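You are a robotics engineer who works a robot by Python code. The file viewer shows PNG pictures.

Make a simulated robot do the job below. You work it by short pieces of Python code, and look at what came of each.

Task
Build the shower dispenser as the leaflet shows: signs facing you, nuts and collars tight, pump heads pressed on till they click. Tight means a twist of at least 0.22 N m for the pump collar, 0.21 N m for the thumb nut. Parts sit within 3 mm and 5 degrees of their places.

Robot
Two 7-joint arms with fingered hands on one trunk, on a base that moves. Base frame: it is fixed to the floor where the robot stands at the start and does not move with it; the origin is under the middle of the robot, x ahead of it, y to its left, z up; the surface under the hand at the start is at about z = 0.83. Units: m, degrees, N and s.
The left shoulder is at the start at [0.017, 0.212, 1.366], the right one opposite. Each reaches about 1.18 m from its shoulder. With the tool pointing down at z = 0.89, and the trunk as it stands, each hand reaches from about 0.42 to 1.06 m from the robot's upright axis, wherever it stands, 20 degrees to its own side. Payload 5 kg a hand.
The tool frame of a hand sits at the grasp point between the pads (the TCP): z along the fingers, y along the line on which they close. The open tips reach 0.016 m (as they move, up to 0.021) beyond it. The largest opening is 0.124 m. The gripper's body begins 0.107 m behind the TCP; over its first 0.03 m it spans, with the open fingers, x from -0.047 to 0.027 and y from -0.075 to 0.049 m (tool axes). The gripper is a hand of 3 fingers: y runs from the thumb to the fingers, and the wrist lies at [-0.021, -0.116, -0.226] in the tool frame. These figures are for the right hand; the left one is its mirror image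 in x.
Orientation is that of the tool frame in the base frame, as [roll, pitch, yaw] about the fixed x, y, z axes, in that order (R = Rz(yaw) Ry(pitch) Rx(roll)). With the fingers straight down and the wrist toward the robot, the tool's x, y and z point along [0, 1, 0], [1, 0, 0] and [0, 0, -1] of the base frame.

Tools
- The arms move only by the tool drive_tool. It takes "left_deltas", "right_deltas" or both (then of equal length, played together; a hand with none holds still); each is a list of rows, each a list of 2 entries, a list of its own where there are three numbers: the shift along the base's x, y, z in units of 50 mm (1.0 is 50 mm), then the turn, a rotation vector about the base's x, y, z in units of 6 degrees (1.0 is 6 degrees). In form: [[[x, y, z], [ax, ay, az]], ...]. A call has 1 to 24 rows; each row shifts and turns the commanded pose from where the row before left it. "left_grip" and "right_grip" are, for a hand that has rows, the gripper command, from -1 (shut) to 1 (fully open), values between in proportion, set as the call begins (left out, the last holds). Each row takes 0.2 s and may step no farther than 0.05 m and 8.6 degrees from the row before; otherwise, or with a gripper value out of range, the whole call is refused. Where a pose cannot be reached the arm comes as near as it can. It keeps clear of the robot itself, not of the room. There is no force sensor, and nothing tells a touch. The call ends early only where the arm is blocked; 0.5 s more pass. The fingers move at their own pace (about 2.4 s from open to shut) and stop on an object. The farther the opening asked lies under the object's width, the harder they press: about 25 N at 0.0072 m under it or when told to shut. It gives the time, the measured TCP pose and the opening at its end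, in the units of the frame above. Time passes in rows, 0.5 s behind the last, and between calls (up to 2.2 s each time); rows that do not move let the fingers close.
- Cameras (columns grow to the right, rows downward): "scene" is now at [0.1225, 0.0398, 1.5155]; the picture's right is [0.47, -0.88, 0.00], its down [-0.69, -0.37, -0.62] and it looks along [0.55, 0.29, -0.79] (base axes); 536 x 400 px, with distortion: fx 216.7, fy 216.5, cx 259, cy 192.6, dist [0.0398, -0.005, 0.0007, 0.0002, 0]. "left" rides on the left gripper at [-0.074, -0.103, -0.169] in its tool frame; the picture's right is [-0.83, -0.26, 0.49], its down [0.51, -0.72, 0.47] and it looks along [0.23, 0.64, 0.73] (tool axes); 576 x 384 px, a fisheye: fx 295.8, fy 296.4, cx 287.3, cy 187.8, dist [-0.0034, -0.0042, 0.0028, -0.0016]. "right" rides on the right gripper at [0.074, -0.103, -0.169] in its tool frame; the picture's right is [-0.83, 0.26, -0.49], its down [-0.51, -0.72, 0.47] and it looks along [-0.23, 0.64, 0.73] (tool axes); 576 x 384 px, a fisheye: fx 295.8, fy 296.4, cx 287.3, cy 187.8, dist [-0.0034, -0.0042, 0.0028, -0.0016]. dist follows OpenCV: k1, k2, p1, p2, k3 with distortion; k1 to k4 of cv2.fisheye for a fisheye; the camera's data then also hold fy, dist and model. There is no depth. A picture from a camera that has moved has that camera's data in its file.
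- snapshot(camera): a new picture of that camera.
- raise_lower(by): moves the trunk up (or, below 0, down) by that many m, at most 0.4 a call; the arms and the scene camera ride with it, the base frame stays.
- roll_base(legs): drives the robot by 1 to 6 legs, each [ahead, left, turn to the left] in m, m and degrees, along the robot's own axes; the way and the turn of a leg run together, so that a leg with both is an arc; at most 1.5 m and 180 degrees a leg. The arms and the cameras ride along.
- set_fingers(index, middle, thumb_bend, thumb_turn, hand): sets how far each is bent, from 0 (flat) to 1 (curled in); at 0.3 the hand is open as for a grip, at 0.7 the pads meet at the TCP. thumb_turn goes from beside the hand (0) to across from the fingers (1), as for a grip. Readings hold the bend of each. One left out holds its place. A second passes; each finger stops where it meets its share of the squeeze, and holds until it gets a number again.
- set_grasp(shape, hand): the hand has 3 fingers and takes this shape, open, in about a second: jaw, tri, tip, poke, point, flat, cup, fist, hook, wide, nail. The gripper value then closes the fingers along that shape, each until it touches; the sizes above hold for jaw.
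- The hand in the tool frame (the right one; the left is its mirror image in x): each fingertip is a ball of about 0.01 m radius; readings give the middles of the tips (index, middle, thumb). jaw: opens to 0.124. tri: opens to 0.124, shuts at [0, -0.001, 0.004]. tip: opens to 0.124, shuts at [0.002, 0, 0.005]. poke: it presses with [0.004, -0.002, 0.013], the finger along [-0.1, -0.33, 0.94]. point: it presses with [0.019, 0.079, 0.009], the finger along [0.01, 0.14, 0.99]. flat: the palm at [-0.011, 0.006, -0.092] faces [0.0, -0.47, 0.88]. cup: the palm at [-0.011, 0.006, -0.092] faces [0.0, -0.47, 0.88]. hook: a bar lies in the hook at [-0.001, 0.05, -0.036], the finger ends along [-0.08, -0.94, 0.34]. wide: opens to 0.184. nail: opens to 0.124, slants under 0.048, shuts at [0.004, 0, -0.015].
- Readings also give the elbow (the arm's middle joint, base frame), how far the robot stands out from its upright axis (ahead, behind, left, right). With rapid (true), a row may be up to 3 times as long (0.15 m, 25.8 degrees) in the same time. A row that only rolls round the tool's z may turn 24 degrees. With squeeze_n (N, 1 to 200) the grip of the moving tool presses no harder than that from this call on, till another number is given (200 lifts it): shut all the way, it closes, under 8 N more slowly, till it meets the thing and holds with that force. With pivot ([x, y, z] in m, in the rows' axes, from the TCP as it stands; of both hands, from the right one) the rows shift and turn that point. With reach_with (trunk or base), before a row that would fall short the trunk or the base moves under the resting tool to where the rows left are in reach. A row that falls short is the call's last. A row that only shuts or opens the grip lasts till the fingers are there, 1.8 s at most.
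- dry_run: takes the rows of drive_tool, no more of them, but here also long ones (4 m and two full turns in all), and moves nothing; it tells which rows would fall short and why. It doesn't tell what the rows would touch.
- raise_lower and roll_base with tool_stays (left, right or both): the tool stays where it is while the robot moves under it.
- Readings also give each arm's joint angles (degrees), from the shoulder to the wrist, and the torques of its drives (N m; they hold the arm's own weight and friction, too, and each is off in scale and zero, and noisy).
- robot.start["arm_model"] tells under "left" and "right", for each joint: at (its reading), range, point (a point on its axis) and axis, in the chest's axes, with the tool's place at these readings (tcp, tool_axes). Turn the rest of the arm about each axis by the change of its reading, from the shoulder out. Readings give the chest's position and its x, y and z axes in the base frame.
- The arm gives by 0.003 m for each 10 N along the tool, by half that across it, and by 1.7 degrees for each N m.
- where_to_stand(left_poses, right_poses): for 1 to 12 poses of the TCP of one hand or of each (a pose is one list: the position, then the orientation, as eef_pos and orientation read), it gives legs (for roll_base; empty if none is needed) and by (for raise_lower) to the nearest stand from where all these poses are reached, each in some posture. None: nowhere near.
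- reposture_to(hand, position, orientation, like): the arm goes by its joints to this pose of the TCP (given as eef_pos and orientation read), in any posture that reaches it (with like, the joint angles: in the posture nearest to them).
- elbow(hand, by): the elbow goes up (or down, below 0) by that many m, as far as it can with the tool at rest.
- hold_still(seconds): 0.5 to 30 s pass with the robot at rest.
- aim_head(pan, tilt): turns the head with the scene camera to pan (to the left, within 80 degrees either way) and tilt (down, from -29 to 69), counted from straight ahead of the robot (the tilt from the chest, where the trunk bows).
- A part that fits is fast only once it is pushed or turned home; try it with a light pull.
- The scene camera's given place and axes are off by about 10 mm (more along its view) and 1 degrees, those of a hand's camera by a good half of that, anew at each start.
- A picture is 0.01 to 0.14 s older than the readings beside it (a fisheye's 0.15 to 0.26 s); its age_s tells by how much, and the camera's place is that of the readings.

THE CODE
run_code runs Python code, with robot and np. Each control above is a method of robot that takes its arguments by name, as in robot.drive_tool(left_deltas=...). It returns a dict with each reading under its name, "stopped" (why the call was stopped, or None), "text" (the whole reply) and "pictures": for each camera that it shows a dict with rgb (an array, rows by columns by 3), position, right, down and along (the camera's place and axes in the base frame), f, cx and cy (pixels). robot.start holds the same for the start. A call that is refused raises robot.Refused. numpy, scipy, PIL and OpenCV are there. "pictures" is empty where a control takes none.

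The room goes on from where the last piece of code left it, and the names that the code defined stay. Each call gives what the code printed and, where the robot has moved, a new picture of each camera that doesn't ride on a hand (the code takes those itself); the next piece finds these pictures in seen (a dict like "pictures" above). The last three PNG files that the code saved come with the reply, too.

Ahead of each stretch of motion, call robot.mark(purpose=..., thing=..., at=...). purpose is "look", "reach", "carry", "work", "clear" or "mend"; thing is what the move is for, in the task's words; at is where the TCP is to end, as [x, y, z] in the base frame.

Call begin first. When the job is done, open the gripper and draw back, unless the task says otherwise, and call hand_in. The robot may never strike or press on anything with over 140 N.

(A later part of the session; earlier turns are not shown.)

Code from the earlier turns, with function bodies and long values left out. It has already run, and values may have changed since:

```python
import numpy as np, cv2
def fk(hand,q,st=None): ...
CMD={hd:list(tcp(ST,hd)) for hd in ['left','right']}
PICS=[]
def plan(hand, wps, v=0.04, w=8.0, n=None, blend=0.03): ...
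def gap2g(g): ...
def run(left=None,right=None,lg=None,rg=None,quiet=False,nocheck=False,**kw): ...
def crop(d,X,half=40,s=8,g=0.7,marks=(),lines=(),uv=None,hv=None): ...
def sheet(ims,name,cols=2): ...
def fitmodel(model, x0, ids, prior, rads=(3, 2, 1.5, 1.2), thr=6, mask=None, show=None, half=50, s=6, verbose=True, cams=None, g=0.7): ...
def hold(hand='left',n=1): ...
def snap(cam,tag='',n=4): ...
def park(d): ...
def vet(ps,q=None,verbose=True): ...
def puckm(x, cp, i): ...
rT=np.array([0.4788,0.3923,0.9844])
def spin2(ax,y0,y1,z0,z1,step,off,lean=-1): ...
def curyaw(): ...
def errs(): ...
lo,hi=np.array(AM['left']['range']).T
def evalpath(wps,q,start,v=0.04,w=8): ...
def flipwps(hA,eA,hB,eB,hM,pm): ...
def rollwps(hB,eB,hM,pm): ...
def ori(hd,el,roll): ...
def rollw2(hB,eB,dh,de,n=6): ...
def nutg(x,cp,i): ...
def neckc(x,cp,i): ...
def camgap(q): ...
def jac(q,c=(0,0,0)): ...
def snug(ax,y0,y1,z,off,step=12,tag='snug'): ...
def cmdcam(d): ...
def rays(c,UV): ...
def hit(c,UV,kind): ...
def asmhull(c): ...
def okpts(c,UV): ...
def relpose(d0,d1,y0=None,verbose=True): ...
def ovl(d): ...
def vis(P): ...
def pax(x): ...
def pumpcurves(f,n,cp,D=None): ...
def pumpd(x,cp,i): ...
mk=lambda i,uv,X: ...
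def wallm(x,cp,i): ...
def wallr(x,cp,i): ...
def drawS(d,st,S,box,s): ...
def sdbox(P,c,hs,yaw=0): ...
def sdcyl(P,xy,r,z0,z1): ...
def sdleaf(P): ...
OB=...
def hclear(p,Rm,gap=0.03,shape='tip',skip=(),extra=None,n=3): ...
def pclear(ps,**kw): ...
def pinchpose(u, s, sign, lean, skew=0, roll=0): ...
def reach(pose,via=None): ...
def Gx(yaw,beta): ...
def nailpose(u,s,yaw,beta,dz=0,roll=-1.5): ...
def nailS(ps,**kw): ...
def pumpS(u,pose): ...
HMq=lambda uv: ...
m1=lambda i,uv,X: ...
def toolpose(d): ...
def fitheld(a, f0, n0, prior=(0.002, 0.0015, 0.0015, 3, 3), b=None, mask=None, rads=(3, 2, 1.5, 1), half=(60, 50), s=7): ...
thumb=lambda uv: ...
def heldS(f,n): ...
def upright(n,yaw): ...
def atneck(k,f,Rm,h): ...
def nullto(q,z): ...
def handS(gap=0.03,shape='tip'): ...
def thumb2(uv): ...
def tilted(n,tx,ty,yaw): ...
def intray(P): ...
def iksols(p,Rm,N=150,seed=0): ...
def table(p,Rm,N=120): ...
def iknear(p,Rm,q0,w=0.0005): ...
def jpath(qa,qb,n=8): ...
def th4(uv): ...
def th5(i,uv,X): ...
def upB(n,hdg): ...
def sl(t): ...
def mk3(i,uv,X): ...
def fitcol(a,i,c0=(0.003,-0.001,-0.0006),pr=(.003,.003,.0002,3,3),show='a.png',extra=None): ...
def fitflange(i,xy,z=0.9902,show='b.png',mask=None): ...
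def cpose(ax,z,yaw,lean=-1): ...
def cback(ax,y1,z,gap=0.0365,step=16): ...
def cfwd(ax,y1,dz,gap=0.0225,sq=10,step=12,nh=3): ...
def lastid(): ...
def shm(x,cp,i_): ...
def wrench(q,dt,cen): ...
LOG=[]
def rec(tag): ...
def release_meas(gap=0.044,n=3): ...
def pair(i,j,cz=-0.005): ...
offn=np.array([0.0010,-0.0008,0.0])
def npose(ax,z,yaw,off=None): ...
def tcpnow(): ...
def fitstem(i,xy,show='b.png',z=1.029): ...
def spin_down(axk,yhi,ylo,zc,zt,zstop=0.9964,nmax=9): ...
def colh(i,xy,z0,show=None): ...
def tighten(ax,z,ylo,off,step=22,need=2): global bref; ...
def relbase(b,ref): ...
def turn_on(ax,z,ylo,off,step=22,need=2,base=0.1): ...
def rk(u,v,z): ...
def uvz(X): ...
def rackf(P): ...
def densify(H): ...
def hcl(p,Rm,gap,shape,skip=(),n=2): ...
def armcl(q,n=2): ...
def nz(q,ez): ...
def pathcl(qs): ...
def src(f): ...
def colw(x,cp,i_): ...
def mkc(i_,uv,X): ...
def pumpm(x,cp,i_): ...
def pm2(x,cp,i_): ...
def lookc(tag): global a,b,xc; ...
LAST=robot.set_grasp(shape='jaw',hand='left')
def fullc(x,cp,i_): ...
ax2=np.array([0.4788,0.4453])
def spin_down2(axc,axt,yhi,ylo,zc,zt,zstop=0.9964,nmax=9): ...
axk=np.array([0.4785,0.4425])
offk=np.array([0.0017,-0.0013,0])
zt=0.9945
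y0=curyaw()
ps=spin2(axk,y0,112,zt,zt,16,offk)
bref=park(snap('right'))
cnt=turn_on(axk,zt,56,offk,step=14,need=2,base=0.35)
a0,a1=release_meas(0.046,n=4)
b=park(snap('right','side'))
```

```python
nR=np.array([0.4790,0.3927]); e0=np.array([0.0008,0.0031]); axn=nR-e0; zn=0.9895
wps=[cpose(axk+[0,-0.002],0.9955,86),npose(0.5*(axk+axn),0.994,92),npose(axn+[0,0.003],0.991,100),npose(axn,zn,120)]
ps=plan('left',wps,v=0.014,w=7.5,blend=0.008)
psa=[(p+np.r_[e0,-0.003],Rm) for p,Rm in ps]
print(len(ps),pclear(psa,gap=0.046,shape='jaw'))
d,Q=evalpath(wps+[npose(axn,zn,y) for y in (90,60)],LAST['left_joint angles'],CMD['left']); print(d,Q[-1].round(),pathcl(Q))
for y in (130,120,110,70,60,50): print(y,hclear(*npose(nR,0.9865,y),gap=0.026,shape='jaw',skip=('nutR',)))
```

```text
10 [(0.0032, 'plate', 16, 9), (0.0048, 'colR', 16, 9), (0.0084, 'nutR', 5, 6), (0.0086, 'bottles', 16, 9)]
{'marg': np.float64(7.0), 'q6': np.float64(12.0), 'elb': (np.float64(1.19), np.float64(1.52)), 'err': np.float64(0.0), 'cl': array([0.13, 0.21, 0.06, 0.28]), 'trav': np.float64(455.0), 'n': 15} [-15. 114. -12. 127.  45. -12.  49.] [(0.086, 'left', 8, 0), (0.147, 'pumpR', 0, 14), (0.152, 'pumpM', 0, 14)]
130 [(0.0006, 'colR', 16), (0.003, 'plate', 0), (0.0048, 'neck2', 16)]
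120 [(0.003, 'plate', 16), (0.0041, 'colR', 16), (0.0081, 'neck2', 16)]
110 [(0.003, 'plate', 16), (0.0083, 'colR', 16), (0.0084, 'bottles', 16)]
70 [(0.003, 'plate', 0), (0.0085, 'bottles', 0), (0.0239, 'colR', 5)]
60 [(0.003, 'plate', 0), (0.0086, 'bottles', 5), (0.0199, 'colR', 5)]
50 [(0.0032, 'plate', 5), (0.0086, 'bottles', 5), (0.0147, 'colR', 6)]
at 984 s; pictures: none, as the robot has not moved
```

```python
wps=[cpose(axk+[0,-0.002],0.9955,86),npose(0.5*(axk+axn),0.994,92),npose(axn+[0,0.003],0.991,100),npose(axn,zn,112)]
for z in (1.1,1.05,1.0,0.96):
    q=nullto(LAST['left_joint angles'],z)
    d,Q=evalpath(wps+[npose(axn,zn,y) for y in (90,55)],q,CMD['left']); print(z,q.round(),d,Q[-1].round(),np.minimum(Q-lo,hi-Q).min(0).round(),pathcl(Q))
print(LAST['left_elbow'])
```

```text
1.1 [ -9.  54.  21. 125.  62. -70.  -2.] {'marg': np.float64(7.0), 'q6': np.float64(67.0), 'elb': (np.float64(1.02), np.float64(1.12)), 'err': np.float64(0.0), 'cl': array([0.13, 0.21, 0.12, 0.24]), 'trav': np.float64(306.0), 'n': 14} [ -5.  58.  13. 126.  69. -67. -11.] [ 58.  67. 126.   7.  95.  23. 129.] [(0.143, 'left', 8, 13), (0.145, 'pumpR', 0, 13), (0.147, 'pumpM', 0, 13)]
1.05 [ -4.  47.  22. 125.  59. -77.  -7.] {'marg': np.float64(7.0), 'q6': np.float64(75.0), 'elb': (np.float64(0.98), np.float64(1.07)), 'err': np.float64(0.0), 'cl': array([0.13, 0.21, 0.16, 0.22]), 'trav': np.float64(283.0), 'n': 14} [ -2.  50.  15. 126.  67. -75. -15.] [ 62.  59. 125.   7.  97.  20. 137.] [(0.145, 'pumpR', 0, 13), (0.147, 'pumpM', 0, 13), (0.17, 'colR', 0, 13)]
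1.0 [  0.  39.  24. 125.  56. -85. -12.] {'marg': np.float64(7.0), 'q6': np.float64(84.0), 'elb': (np.float64(0.95), np.float64(1.02)), 'err': np.float64(0.0), 'cl': array([0.13, 0.21, 0.21, 0.21]), 'trav': np.float64(260.0), 'n': 14} [  2.  42.  18. 126.  63. -84. -19.] [ 66.  51. 123.   7. 101.  17. 145.] [(0.145, 'pumpR', 0, 13), (0.147, 'pumpM', 0, 13), (0.164, 'colM', 3, 13)]
0.96 [  5.  30.  27. 125.  52. -93. -17.] {'marg': np.float64(7.0), 'q6': np.float64(93.0), 'elb': (np.float64(0.92), np.float64(0.97)), 'err': np.float64(0.0), 'cl': array([0.12, 0.21, 0.27, 0.2 ]), 'trav': np.float64(236.0), 'n': 14} [  6.  32.  22. 126.  59. -93. -24.] [ 71.  42. 120.   7. 105.  15. 148.] [(0.142, 'pumpR', 3, 13), (0.144, 'pumpM', 3, 13), (0.15, 'colR', 3, 13)]
[-0.0285, 0.6797, 1.2702]
at 984 s; pictures: none, as the robot has not moved
```

```python
robot.mark(purpose='reach',thing='right thumb nut',at=npose(nR,0.9865,112)[0].round(4).tolist())
LAST=robot.elbow(hand='left',by=-0.26)
print(LAST['left_elbow'],LAST['left_joint angles'],errs(),LAST['stopped'])
b=park(snap('right','side')); print(relbase(b,507))
```

```text
[-0.0212, 0.5368, 1.0186] [-1.1, 41.1, 23.9, 125.3, 57.3, -82.2, -10.0] (array([-0.4,  3.7, -3.8]), array([ 0.06, -0.13, -0.1 ])) None
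pic 555 right side
[-0.08 -0.04]
at 986 s; pictures: scene
```

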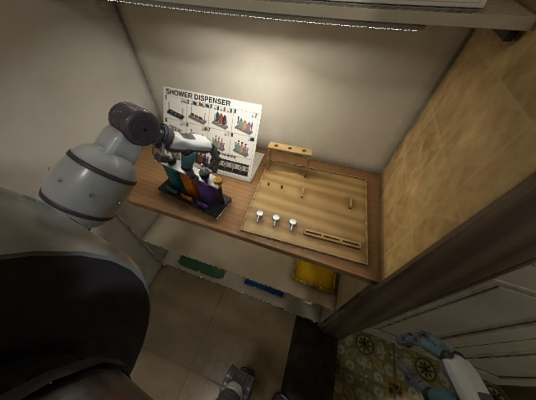

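```python
e0=np.array([0.0001,0.0034]); axn=nR-e0; zn=0.9905
wps=[cpose(axk+[0.0004,-0.002],0.996,86),npose(0.5*(axk+axn),0.995,92),npose(axn+[0,0.003],0.992,100),npose(axn,zn,112)]
ps=plan('left',wps,v=0.014,w=7.5,blend=0.008)
print(pclear([(p+np.r_[e0,-0.0035],Rm) for p,Rm in ps],gap=0.043,shape='jaw'))
assert vet(ps)
run(left=ps+[ps[-1]]*2,lg=gap2g(0.042))
a=snap('left','at nutR')
x=fitmodel(puckm,np.r_[nR,0.987,0.013,0.011,0.004],[a['id']],(.002,.002,.0003,.0003,.001,.0005),rads=(3,2,1.5,1),thr=3,mask=lambda i,uv,X:(uv[:,1]<262)&(uv[:,0]>256),show='a.png',half=34,s=11)
tp,Rt=toolpose(a); print('nut in tool',Rt.T@(x[:3]-tp),LAST['left_fingertips'])
```

```text
[(0.0039, 'plate', 16, 8), (0.0042, 'colR', 5, 1), (0.0069, 'nutR', 5, 6), (0.0087, 'neck2', 16, 3)]
rows 9 clear asm/shelf/wall/table [0.14  0.22  0.21  0.212] err 0.0 margin [ 65.  53. 123.   7. 109.  17. 141.] end [  5.  30.  11. 137.  17. -98.  31.] [0.01 0.46 0.95]
left t 988.4 pos [0.4822 0.3927 0.9888] err mm [ 2.2  4.  -1.7] ori [178.9, 0.0, 112.0] err [ 0.04 -0.09  0.  ] gap 0.0424 elbow [0.0137, 0.4525, 0.9523]
pic 556 left at nutR
fit [0.4792 0.392  0.987  0.0135 0.0106 0.0028] 
 sd [0.0002 0.0002 0.0003 0.0001 0.0005 0.0001] n [43] med px 0.14
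nut in tool [ 0.0012 -0.0019  0.0012] [[-0.0078, 0.0301, 0.0055], [0.0153, 0.0296, 0.0033], [0.0009, -0.0322, 0.0027]]
at 988 s; pictures: scene, a.png
```

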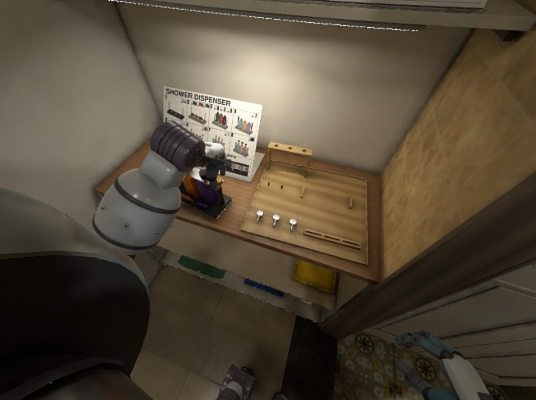

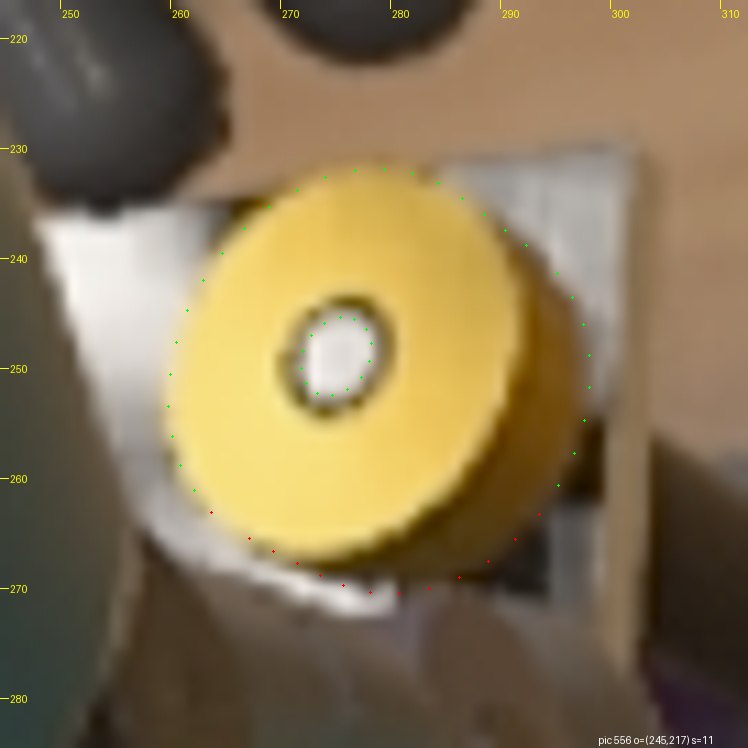

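```python
axn=axn+np.array([-0.0009,-0.0005]); zn=0.9892
robot.mark(purpose='work',thing='right thumb nut',at=npose(nR,0.9865,70)[0].round(4).tolist())
bref=park(snap('right'))
run(left=[npose(axn,zn,112)]*5,lg=-1,squeeze_n=25,quiet=True)
rec('gripped'); e00=errs()[0][:2].copy()
y=112; cnt=0
while y>58:
    y1=y-14
    run(left=spin2(axn,y,y1,zn,zn,7,offn),quiet=True); b=rec('firm'); y=y1
    if errs()[1][2]>0.6: cnt+=1
    if cnt>=2 or np.abs(relbase(b,bref['id'])).max()>0.6 or np.abs(errs()[0][:2]-e00).max()>3.5: break
```

```text
pic 557 right 
pic 558 right side
gripped yaw 112 err [1.7, 3.3, -3.6] [0.04, -0.09, -0.1] gap 0.0216 tips [[-8.5, 19.8, 4.7], [16.4, 16.4, 5.3], [0.1, -24.4, 4.6]] tq [-0.18, 0.57, 0.19] base [-0.  0.]
pic 559 right side
firm yaw 98 err [1.8, 5.0, -1.2] [0.13, -0.18, 0.1] gap 0.018 tips [[-8.7, 17.9, 4.8], [16.2, 12.8, 4.0], [-3.5, -21.3, 3.2]] tq [0.54, 1.25, 0.23] base [0.   0.25]
pic 560 right side
firm yaw 84 err [1.3, 5.7, -1.6] [0.0, 0.0, 0.2] gap 0.0168 tips [[-6.8, 18.4, 5.5], [15.7, 12.0, 4.8], [-5.7, -20.2, 3.0]] tq [1.33, 0.79, 0.17] base [0.02 0.12]
pic 561 right side
firm yaw 70 err [0.9, 4.3, -2.3] [-0.03, -0.09, 0.1] gap 0.0151 tips [[-8.5, 16.2, 4.4], [16.0, 12.0, 3.4], [-5.4, -17.9, 3.0]] tq [0.63, 1.26, 0.13] base [0.07 0.  ]
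pic 562 right side
firm yaw 56 err [1.3, 4.2, -2.0] [0.19, -0.25, 0.4] gap 0.0142 tips [[-8.6, 15.8, 5.7], [15.8, 10.8, 3.4], [-8.6, -16.9, 3.9]] tq [0.89, 1.23, 0.15] base [0.01 0.02]
at 994 s; pictures: scene
```

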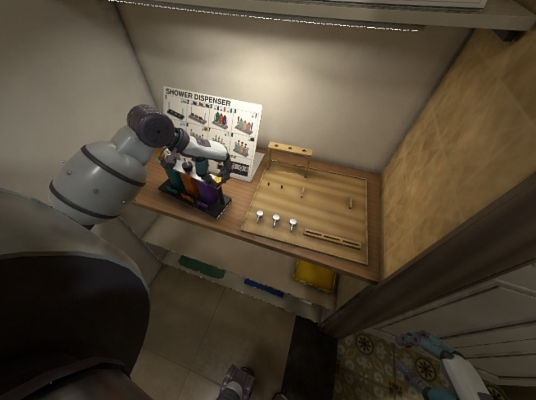

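```python
a0,a1=release_meas(0.042,n=4); pair(a0['id'],a1['id'])
b=park(snap('right','side')); print(relbase(b,bref['id']), relbase(b,507), errs(), LAST['left_fingertips'])
sheet([crop(a0,np.r_[nR,0.987],45,10),crop(a1,np.r_[nR,0.987],45,10),crop(PICS[558],np.r_[nR,0.987],20,22),crop(PICS[562],np.r_[nR,0.987],20,22)],'a.png')
for l in LOG[-30:]: print(l['tag'],round(l['yaw']),l['e'][0],l['e'][1],(l['tips']*1000).round(1).tolist(),l['t'][4:],l['q'][4:])
```

```text
pic 563 left loaded
pic 564 left unloaded
ori [178.9  -0.3  56.4] [178.9  -0.2  56.3] dp [ 0.   0.1 -0.1] dq [ 0.1  0.  -0.1 -0.1  0.2  0.  -0.1]
dtq [ 0.08 -0.25 -0.05 -0.26  0.31  0.27 -0.04] Fx,Fy,Mz [ 0.9  -1.43 -0.12]
563 564 dt [ 0.08 -0.25 -0.05 -0.26  0.31  0.27 -0.04] dq [-0.1  0.   0.1  0.1 -0.2  0.   0.1] 
    F [ 0.9 -1.2 -0. ] M [-0.01  0.   -0.11] sdMz 0.12
pic 565 right side
[-0.09 -0.09] [-0.02 -0.12] (array([ 1.3,  4.3, -2.1]), array([ 0.11, -0.19,  0.3 ])) [[-0.0088, 0.0313, 0.0051], [0.0154, 0.0313, 0.0045], [-0.0007, -0.0318, 0.0029]]
firm 94 [-0.1  0.7 -3.3] [-0.2  -0.01  0.3 ] [[-8.5, 20.7, 3.7], [16.4, 18.7, 3.4], [-0.4, -23.6, 2.9]] [-0.39  1.29  0.26] [ 50.5 -65.4  23.9]
firm 72 [ 0.9  1.6 -1.5] [-0.06 -0.19 -0.1 ] [[-8.5, 20.7, 3.7], [16.4, 18.7, 3.4], [-0.4, -23.6, 2.9]] [0.02 1.75 0.19] [ 70.6 -58.4  -4.9]
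firm 50 [-0.2  1.9 -2.9] [ 0.03 -0.28  0.3 ] [[-8.5, 20.7, 3.7], [16.4, 18.7, 3.4], [-0.4, -23.6, 2.9]] [0.63 1.68 0.09] [ 90.3 -60.  -33.8]
firm 28 [ 0.5  1.1 -2.7] [-0.21 -0.45  0.1 ] [[-8.5, 20.7, 3.7], [16.4, 18.7, 3.4], [-0.4, -23.6, 2.9]] [1.19 0.44 0.23] [105.2 -67.2 -59.4]
grip 138 [ 0.3  1.5 -2.9] [ 0.21  0.08 -0.  ] [[-10.3, 21.8, 5.3], [15.3, 20.6, 4.2], [0.3, -24.6, 3.1]] [-1.17  0.36  0.23] [ 25.1 -94.   70.3]
firm 116 [ 0.1  2.2 -2.7] [-0.04  0.09 -0.3 ] [[-8.6, 21.3, 3.4], [15.5, 19.6, 3.8], [-2.0, -24.2, 2.2]] [-1.45  1.38  0.34] [ 35.5 -76.3  50.5]
firm 94 [ 0.3  3.4 -2.5] [0.3  0.02 0.1 ] [[-8.6, 21.3, 3.4], [15.8, 18.5, 4.6], [-4.8, -23.2, 2.5]] [-0.7   1.55  0.21] [ 50.6 -62.7  26.3]
firm 72 [ 0.8  3.5 -2.1] [ 0.06 -0.13  0.3 ] [[-8.0, 22.6, 4.0], [15.7, 18.3, 4.9], [-4.7, -21.8, 2.9]] [0.54 1.85 0.  ] [ 71.3 -55.3  -3.1]
firm 50 [-0.5  0.3 -2.8] [ 0.17 -0.27  0.6 ] [[-8.7, 19.1, 3.5], [16.3, 19.9, 4.5], [-3.2, -22.3, 3.1]] [ 0.46  1.71 -0.24] [ 91.5 -56.6 -33.1]
firm 28 [-0.9  3.5 -3.4] [-0.04 -0.14  1.1 ] [[-10.4, 21.0, 3.7], [16.3, 19.9, 4.5], [0.6, -22.4, 3.0]] [ 1.05  1.58 -0.38] [107.9 -63.1 -59.6]
gripped 138 [ 2.2  4.1 -2.4] [ 0.22 -0.2   0.1 ] [[-8.8, 22.3, 6.0], [16.6, 21.4, 5.2], [-0.4, -23.3, 3.6]] [-1.01  0.2   0.21] [  22.2 -100.6   77.9]
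firm 114 [ 1.4  2.4 -3. ] [0.05 0.13 0.2 ] [[-7.7, 21.3, 4.2], [15.7, 19.9, 4.6], [-0.5, -22.4, 3.4]] [-1.2   0.93  0.24] [ 32.  -79.3  61. ]
firm 90 [ 0.   3.8 -3. ] [0.2 0.  0.1] [[-8.3, 22.2, 4.9], [16.1, 20.0, 4.6], [-0.1, -24.4, 2.2]] [-0.94  1.39  0.19] [ 46.9 -60.8  35.9]
firm 66 [ 1.1  3.3 -3.3] [0.13 0.05 0.1 ] [[-8.9, 20.4, 4.3], [14.2, 21.2, 4.0], [0.1, -22.4, 3.0]] [0.11 1.41 0.24] [ 69.7 -49.6   2.6]
firm 42 [ 0.6  4.6 -4.3] [ 0.28 -0.16  0.2 ] [[-8.5, 21.4, 4.6], [16.2, 20.8, 4.1], [0.1, -22.4, 3.0]] [0.76 0.97 0.16] [ 95.  -49.5 -33.8]
gripped 138 [ 0.2  2.6 -2.6] [ 0.08 -0.21 -0.3 ] [[-9.1, 23.1, 5.4], [15.9, 22.0, 5.0], [0.3, -21.8, 2.8]] [-1.26  0.11  0.21] [ 24.6 -98.5  82.1]
firm 116 [ 0.2  2.8 -2.3] [0.14 0.18 0.1 ] [[-10.5, 21.9, 5.5], [16.7, 20.8, 5.0], [-0.7, -22.7, 2.8]] [-1.38  1.04  0.24] [ 32.2 -77.9  67.7]
firm 94 [ 0.2  1.6 -3.7] [0.2  0.01 0.1 ] [[-10.5, 21.9, 5.5], [16.7, 20.8, 5.0], [-1.0, -23.8, 3.2]] [-1.02  1.77  0.33] [ 43.3 -60.5  44.2]
firm 72 [ 0.6  2.4 -3.9] [-0.06 -0.19  0.2 ] [[-10.5, 21.9, 5.5], [16.2, 19.5, 5.3], [-1.7, -22.1, 3.5]] [-0.11  1.74  0.14] [ 63.3 -48.8  13.1]
firm 50 [ 1.6  4.6 -1.7] [ 0.18 -0.41  0.2 ] [[-8.2, 22.4, 5.0], [15.5, 19.0, 3.5], [-4.6, -21.6, 3.8]] [0.83 1.6  0.08] [ 87.8 -46.2 -21.8]
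firm 42 [ 1.8  4.6 -2.1] [ 0.13 -0.15  0.6 ] [[-8.2, 22.4, 5.0], [15.5, 19.0, 3.5], [-5.0, -22.8, 3.1]] [ 0.99  1.32 -0.05] [ 96.9 -46.4 -33.7]
gripped 112 [ 0.6  4.  -2.9] [-0.07  0.19  0.  ] [[-7.8, 20.2, 3.7], [15.9, 18.4, 4.3], [-0.8, -25.0, 2.8]] [-1.01  0.41  0.19] [ 34.4 -70.5  69.2]
firm 98 [ 0.9  5.  -2.4] [-0.1  -0.01  0.5 ] [[-8.3, 21.2, 5.4], [16.4, 16.4, 4.4], [-4.2, -23.5, 1.9]] [-0.77  0.78 -0.01] [ 40.7 -60.7  52.3]
firm 84 [ 0.6  5.3 -2.5] [ 0.1  -0.01  0.6 ] [[-8.5, 21.5, 4.7], [17.3, 16.1, 3.3], [-4.0, -23.9, 2.9]] [0.37 1.78 0.14] [ 50.9 -52.7  33.4]
firm 70 [ 1.9  8.7 -2.5] [0.22 0.03 0.8 ] [[-10.1, 21.6, 4.6], [16.5, 12.8, 3.9], [6.0, -22.1, 2.6]] [2.76 1.76 0.47] [ 65.1 -46.8  11.8]
gripped 112 [ 1.7  3.3 -3.6] [ 0.04 -0.09 -0.1 ] [[-8.5, 19.8, 4.7], [16.4, 16.4, 5.3], [0.1, -24.4, 4.6]] [-0.18  0.57  0.19] [ 16.8 -97.2  30.2]
firm 98 [ 1.8  5.  -1.2] [ 0.13 -0.18  0.1 ] [[-8.7, 17.9, 4.8], [16.2, 12.8, 4.0], [-3.5, -21.3, 3.2]] [0.54 1.25 0.23] [ 28.6 -90.8  20.1]
firm 84 [ 1.3  5.7 -1.6] [0.  0.  0.2] [[-6.8, 18.4, 5.5], [15.7, 12.0, 4.8], [-5.7, -20.2, 3.0]] [1.33 0.79 0.17] [ 40.5 -85.5   8.9]
firm 70 [ 0.9  4.3 -2.3] [-0.03 -0.09  0.1 ] [[-8.5, 16.2, 4.4], [16.0, 12.0, 3.4], [-5.4, -17.9, 3.0]] [0.63 1.26 0.13] [ 52.7 -81.8  -3.9]
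firm 56 [ 1.3  4.2 -2. ] [ 0.19 -0.25  0.4 ] [[-8.6, 15.8, 5.7], [15.8, 10.8, 3.4], [-8.6, -16.9, 3.9]] [0.89 1.23 0.15] [ 63.5 -80.4 -16.8]
at 996 s; pictures: scene, a.png
```

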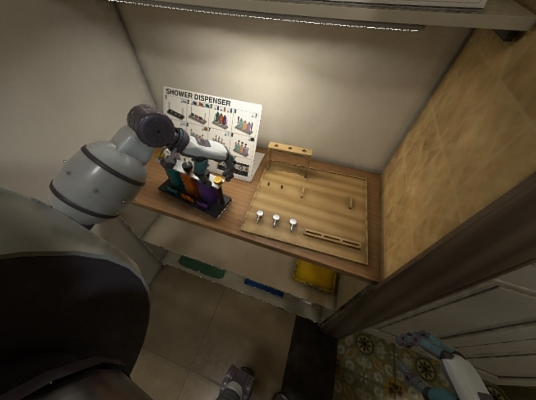

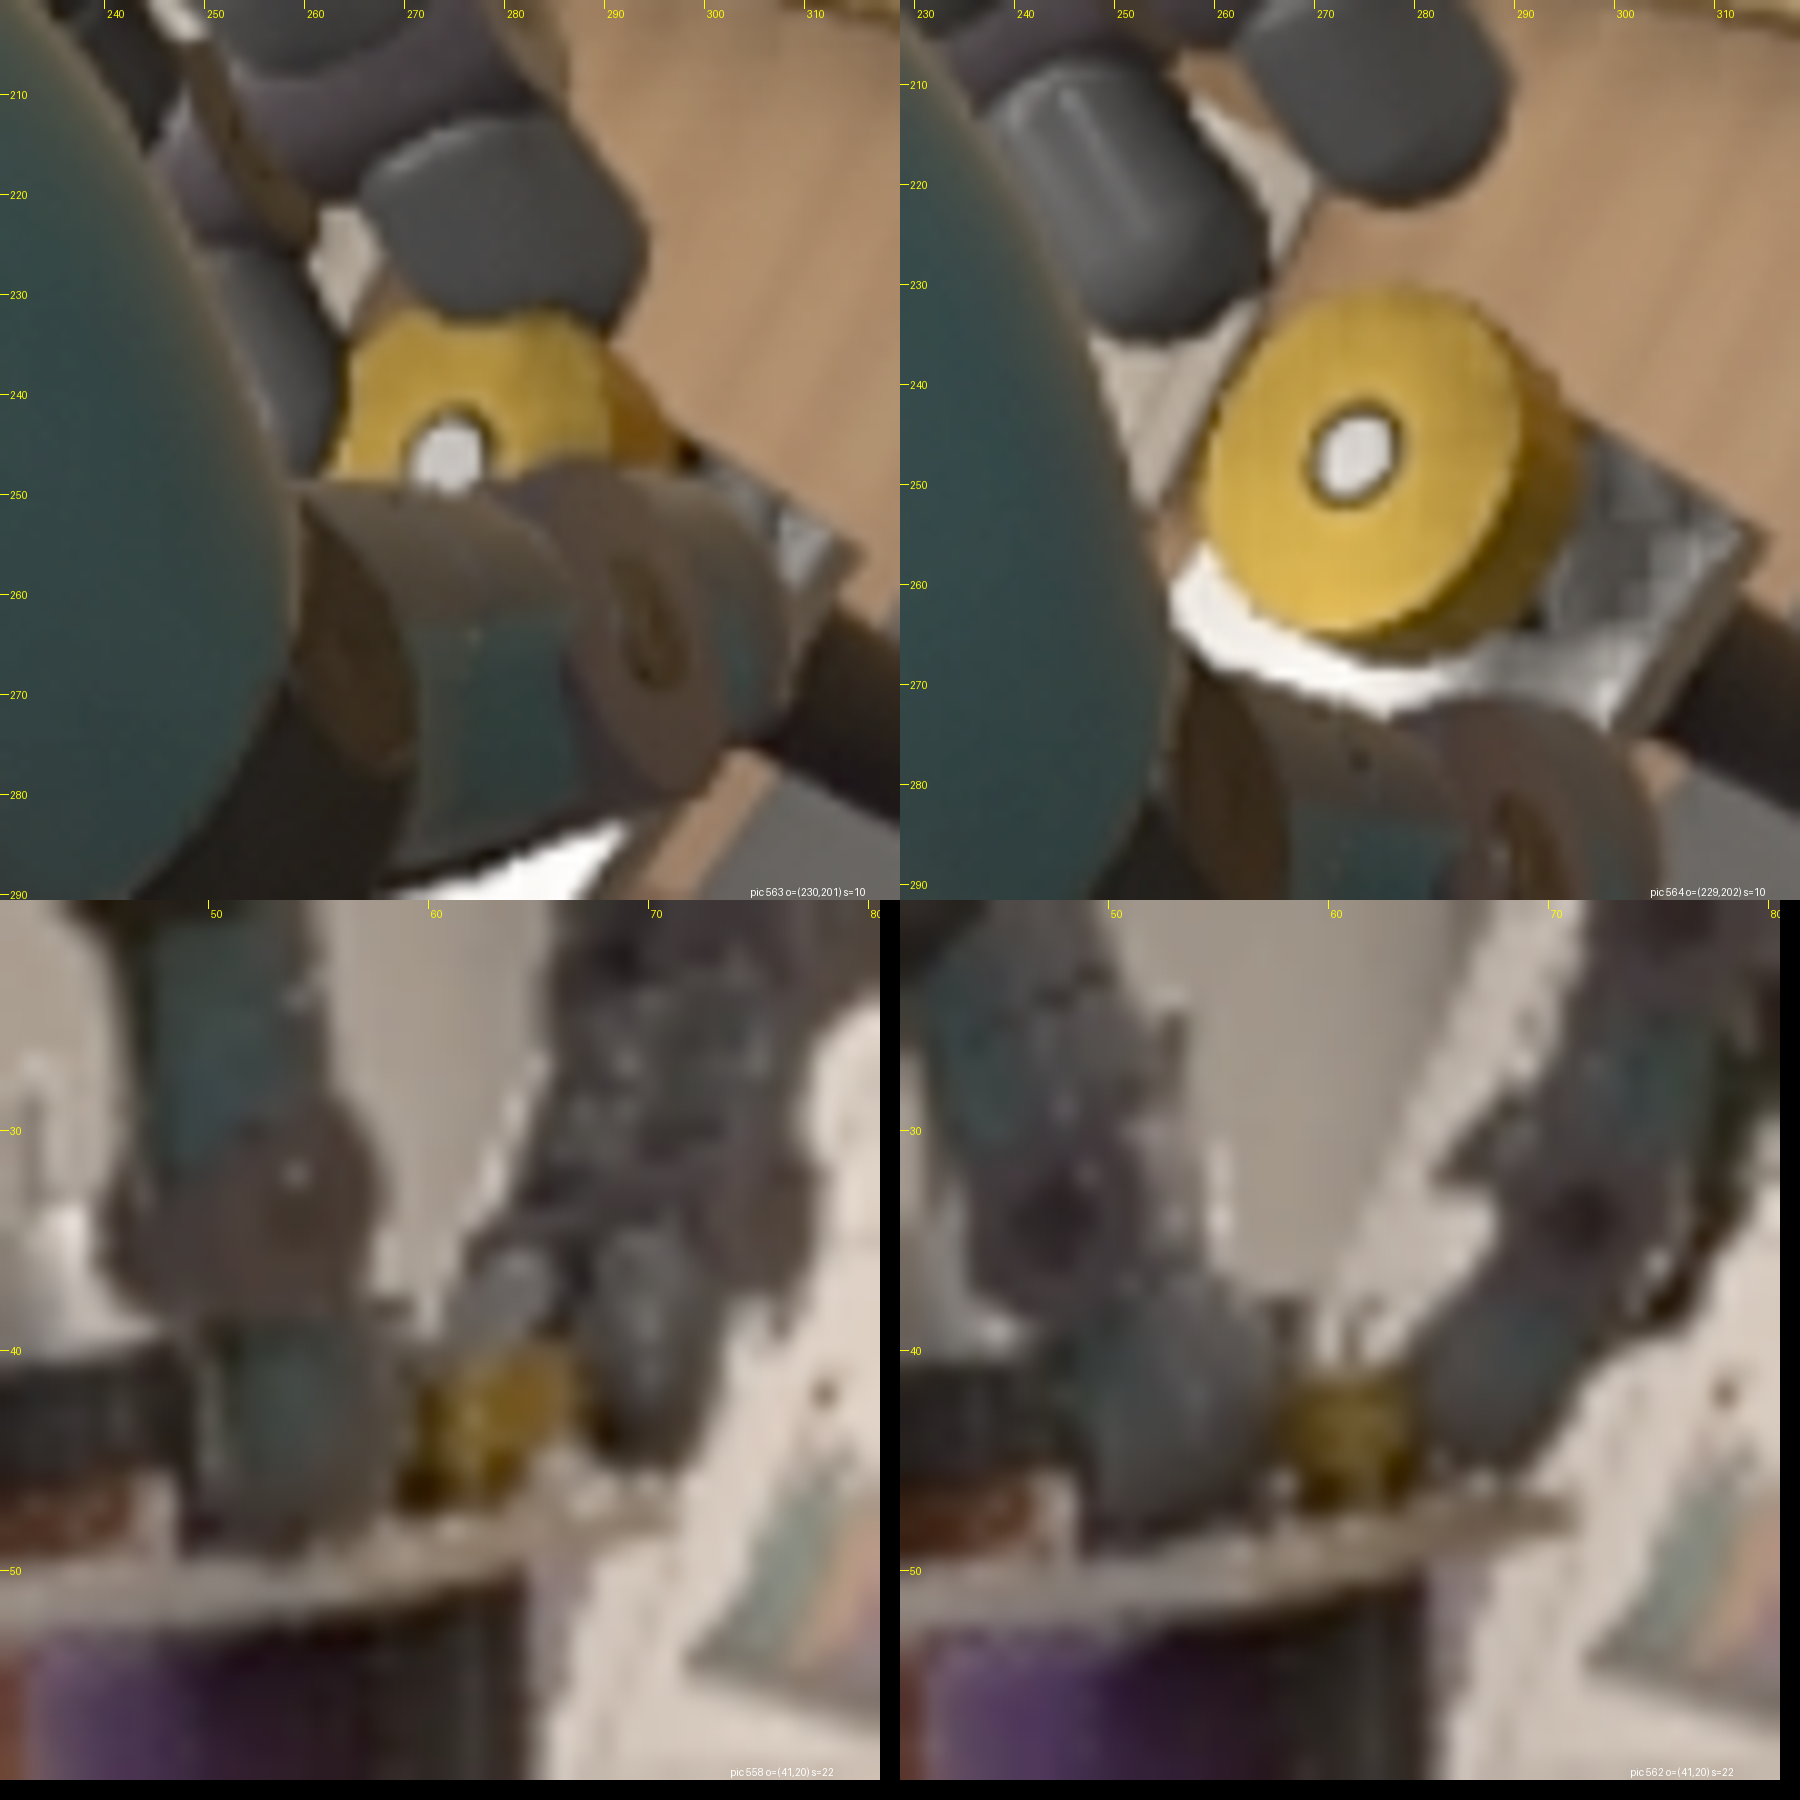

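```python
for k,l in enumerate(LOG[:-30]):
    p=fk('left',l['q'])[0]
    print(k,l['tag'],round(l['yaw']),p.round(3),l['e'][0],l['e'][1],(l['tips']*1000).round(1).tolist(),l['t'][4:])
for i,d in (PICS.items() if isinstance(PICS,dict) else enumerate(PICS)):
    if d.get('tag') in('loaded','unloaded'): print(i,d['tag'],d['st']['left_eef_pos'],d['st']['left_orientation'],d['st']['left_finger_gap'])
```

```text
0 grip 128 [0.484 0.59  0.992] [-0.1  0.9 -1.8] [ 0.04 -0.22  0.  ] [[-9.1, 19.8, 4.9], [15.8, 18.7, 4.2], [0.3, -25.0, 2.7]] [-0.77  0.87  0.25]
1 firm 108 [0.483 0.589 0.992] [-0.8  1.8 -2.7] [ 0.06 -0.19  0.8 ] [[-8.2, 20.3, 5.2], [15.6, 16.5, 4.8], [-6.4, -24.7, 2.5]] [-0.27  1.18  0.07]
2 firm 90 [0.483 0.588 0.992] [-1.3  0.5 -1.1] [0.2 0.1 0.7] [[-7.8, 19.6, 5.2], [16.8, 17.9, 6.2], [-5.4, -24.2, 2.7]] [ 0.16  1.04 -0.19]
3 firm 72 [0.483 0.588 0.992] [ 0.6  1.8 -3.2] [-0.13 -0.07  0.8 ] [[-7.8, 20.6, 5.5], [16.2, 16.7, 4.4], [7.6, -24.2, 3.1]] [1.67 0.48 0.07]
4 grip 122 [0.482 0.643 0.988] [-0.6  1.2 -2.7] [-0.22 -0.02  0.1 ] [[-9.7, 17.1, 5.0], [16.3, 12.2, 3.7], [1.6, -22.7, 2.4]] [0.43 0.85 0.3 ]
5 firm 104 [0.481 0.643 0.988] [-0.8  2.3 -2.6] [ 0.32 -0.02  0.7 ] [[-8.7, 18.2, 5.0], [15.1, 10.5, 3.6], [-3.6, -22.6, 2.8]] [1.82 0.77 0.23]
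6 firm 86 [0.482 0.643 0.986] [ 1.2  3.1 -1.4] [ 0.19 -0.11  0.7 ] [[-7.5, 19.2, 6.0], [16.1, 9.8, 3.5], [-3.6, -22.6, 2.8]] [2.11 0.52 0.18]
7 firm 68 [0.482 0.644 0.987] [ 2.5  5.  -2.5] [ 0.12 -0.8   1.5 ] [[-6.0, 21.4, 6.1], [14.0, 8.9, 3.0], [2.8, -20.5, 2.3]] [ 3.25 -0.98  0.34]
8 grip 138 [0.482 0.517 0.99 ] [-0.2  1.9 -3. ] [-0.01  0.14  0.1 ] [[-8.4, 20.4, 3.6], [15.9, 20.1, 5.3], [0.1, -24.0, 2.7]] [-1.04  0.44  0.2 ]
9 firm 116 [0.481 0.517 0.987] [ 0.1  1.1 -3.1] [ 0.14  0.18 -0.1 ] [[-8.2, 20.1, 3.6], [16.4, 18.7, 3.4], [-1.6, -24.5, 3.1]] [-0.8   0.74  0.16]
447 loaded [0.4825, 0.5891, 0.9903] [178.9, 0.1, 72.8] 0.0215
448 unloaded [0.4838, 0.5884, 0.9903] [178.9, 0.0, 72.1] 0.0436
456 loaded [0.4837, 0.6459, 0.9865] [178.3, -0.4, 69.5] 0.0144
457 unloaded [0.4815, 0.6406, 0.9866] [178.8, 0.2, 68.3] 0.0423
495 loaded [0.4786, 0.5179, 0.9914] [178.9, -0.1, 29.1] 0.0238
496 unloaded [0.48, 0.5161, 0.9926] [178.9, -0.1, 28.0] 0.0408
545 loaded [0.4799, 0.445, 0.9924] [179.0, -0.2, 42.6] 0.0242
546 unloaded [0.4797, 0.4451, 0.9907] [179.0, -0.2, 41.9] 0.0445
552 loaded [0.481, 0.4492, 0.992] [179.1, -0.2, 70.8] 0.0223
553 unloaded [0.4803, 0.4435, 0.9909] [179.1, -0.2, 69.8] 0.0454
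563 loaded [0.4794, 0.3917, 0.9872] [178.9, -0.3, 56.4] 0.0142
564 unloaded [0.4794, 0.3918, 0.9871] [178.9, -0.2, 56.3] 0.0436
at 996 s; pictures: none, as the robot has not moved
```

```python
axn=axn+np.array([-0.0002,-0.0004])
ps=spin2(axn,curyaw(),113,zn,zn,16,offn)
run(left=ps+[ps[-1]],lg=gap2g(0.039))
a=snap('left','at nutR')
x=fitmodel(puckm,np.r_[nR,0.987,0.013,0.011,0.004],[a['id']],(.002,.002,.0003,.0003,.001,.0005),rads=(3,2,1.5,1),thr=3,mask=lambda i,uv,X:(uv[:,1]<262)&(uv[:,0]>256),show='a.png',half=34,s=11)
tp,Rt=toolpose(a); print('nut in tool',Rt.T@(x[:3]-tp),LAST['left_fingertips'])
bref=park(snap('right'))
run(left=hold('left',5),lg=-1,squeeze_n=25,quiet=True)
rec('gripped'); e00=errs()[0][:2].copy()
y=113; cnt=0
while y>62:
    y1=y-18
    run(left=spin2(axn,y,y1,zn,zn,7,offn),quiet=True); b=rec('firm'); y=y1
    if errs()[1][2]>0.6: cnt+=1
    if cnt>=2 or np.abs(relbase(b,bref['id'])).max()>0.6 or np.abs(errs()[0][:2]-e00).max()>3.5: break
```

```text
left t 997.3 pos [0.4788 0.3904 0.9861] err mm [-0.1  2.6 -3.1] ori [179.3, 0.4, 112.8] err [-0.49  0.12 -0.2 ] gap 0.0393 elbow [0.0088, 0.4619, 0.9569]
pic 566 left at nutR
fit [0.4781 0.3922 0.987  0.0133 0.0135 0.0027] 
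 sd [0.0002 0.0002 0.0003 0.0001 0.0006 0.0001] n [40] med px 0.2
nut in tool [ 0.0017  0.0003 -0.0009] [[-0.0093, 0.0299, 0.0055], [0.0156, 0.0292, 0.0051], [0.0, -0.0297, 0.0036]]
pic 567 right 
pic 568 right side
gripped yaw 113 err [-1.1, 2.3, -2.3] [-0.32, -0.03, 0.3] gap 0.0186 tips [[-9.3, 18.1, 5.3], [16.2, 16.7, 4.4], [0.6, -21.0, 2.3]] tq [-1.34, 1.37, 0.24] base [0.01 0.29]
pic 569 right side
firm yaw 95 err [-1.3, 4.0, -2.6] [0.12, -0.19, 0.1] gap 0.018 tips [[-8.1, 18.7, 4.9], [15.9, 15.5, 4.2], [-3.4, -20.4, 2.8]] tq [0.13, 0.92, 0.09] base [0.   0.05]
pic 570 right side
firm yaw 77 err [-1.4, 0.5, -2.5] [0.2, -0.04, 0.4] gap 0.0178 tips [[-8.6, 13.9, 3.6], [15.5, 14.6, 4.2], [-2.6, -15.7, 2.3]] tq [-1.3, 1.74, 0.08] base [0.11 0.5 ]
pic 571 right side
firm yaw 59 err [-1.8, 3.0, -2.3] [0.03, -0.14, 0.2] gap 0.0144 tips [[-8.2, 14.6, 3.8], [16.0, 13.3, 3.1], [-7.3, -14.2, 2.2]] tq [-0.51, 1.26, -0.11] base [0.   0.41]
at 1003 s; pictures: scene, a.png
```

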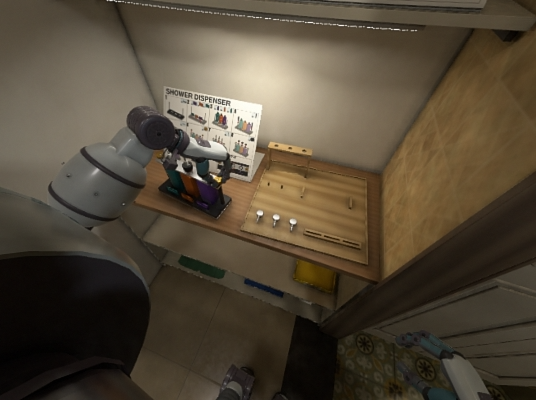

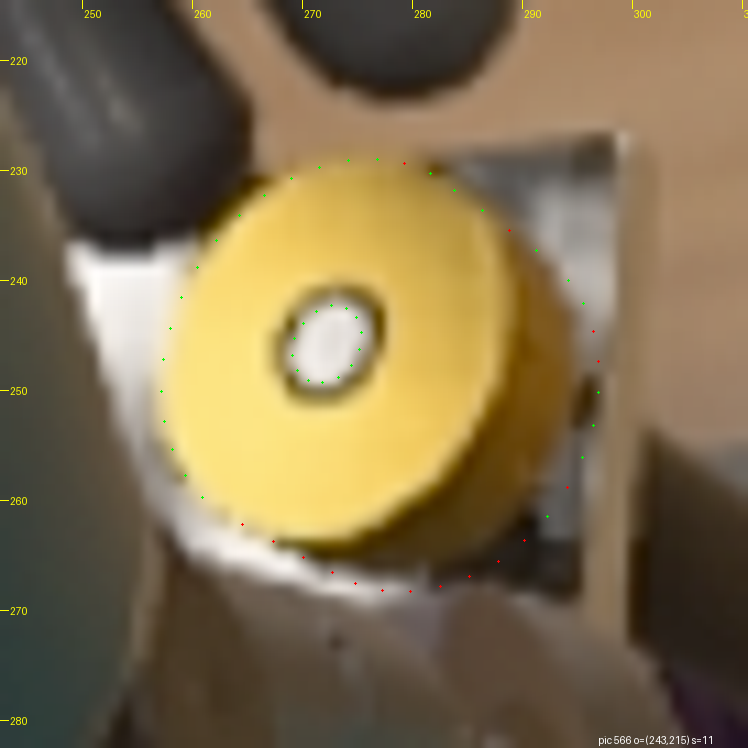

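```python
a0,a1=release_meas(0.040,n=4); pair(a0['id'],a1['id'])
b=park(snap('right','side')); print(relbase(b,bref['id']), relbase(b,507), errs(), LAST['left_fingertips'])
sheet([crop(a0,np.r_[nR,0.987],45,10),crop(a1,np.r_[nR,0.987],45,10),crop(PICS[456],np.r_[0.4805,0.6428,0.987],45,10),crop(PICS[571],np.r_[nR,0.987],20,22)],'a.png')
```

```text
pic 572 left loaded
pic 573 left unloaded
ori [178.9  -0.1  59.2] [178.9  -0.2  59.1] dp [ 2.2  1.  -0.5] dq [ 0.1  0.1  0.  -0.2  0.1  0.  -0.3]
dtq [ 0.61  0.94  1.24 -1.82 -1.06  0.32 -0.31] Fx,Fy,Mz [ 2.6   3.75 -0.13]
572 573 dt [ 0.61  0.94  1.24 -1.82 -1.06  0.32 -0.31] dq [-0.1 -0.1  0.   0.2 -0.1  0.   0.3] 
    F [ 3.   3.4 -1. ] M [-0.    0.   -0.13] sdMz 0.12
pic 574 right side
[-0.17  0.01] [-0.05 -0.  ] (array([ 0.4,  4. , -2.8]), array([ 0.12, -0.19,  0.1 ])) [[-0.0073, 0.0284, 0.0055], [0.015, 0.0298, 0.0039], [0.0007, -0.0314, 0.0029]]
at 1005 s; pictures: scene, a.png
```

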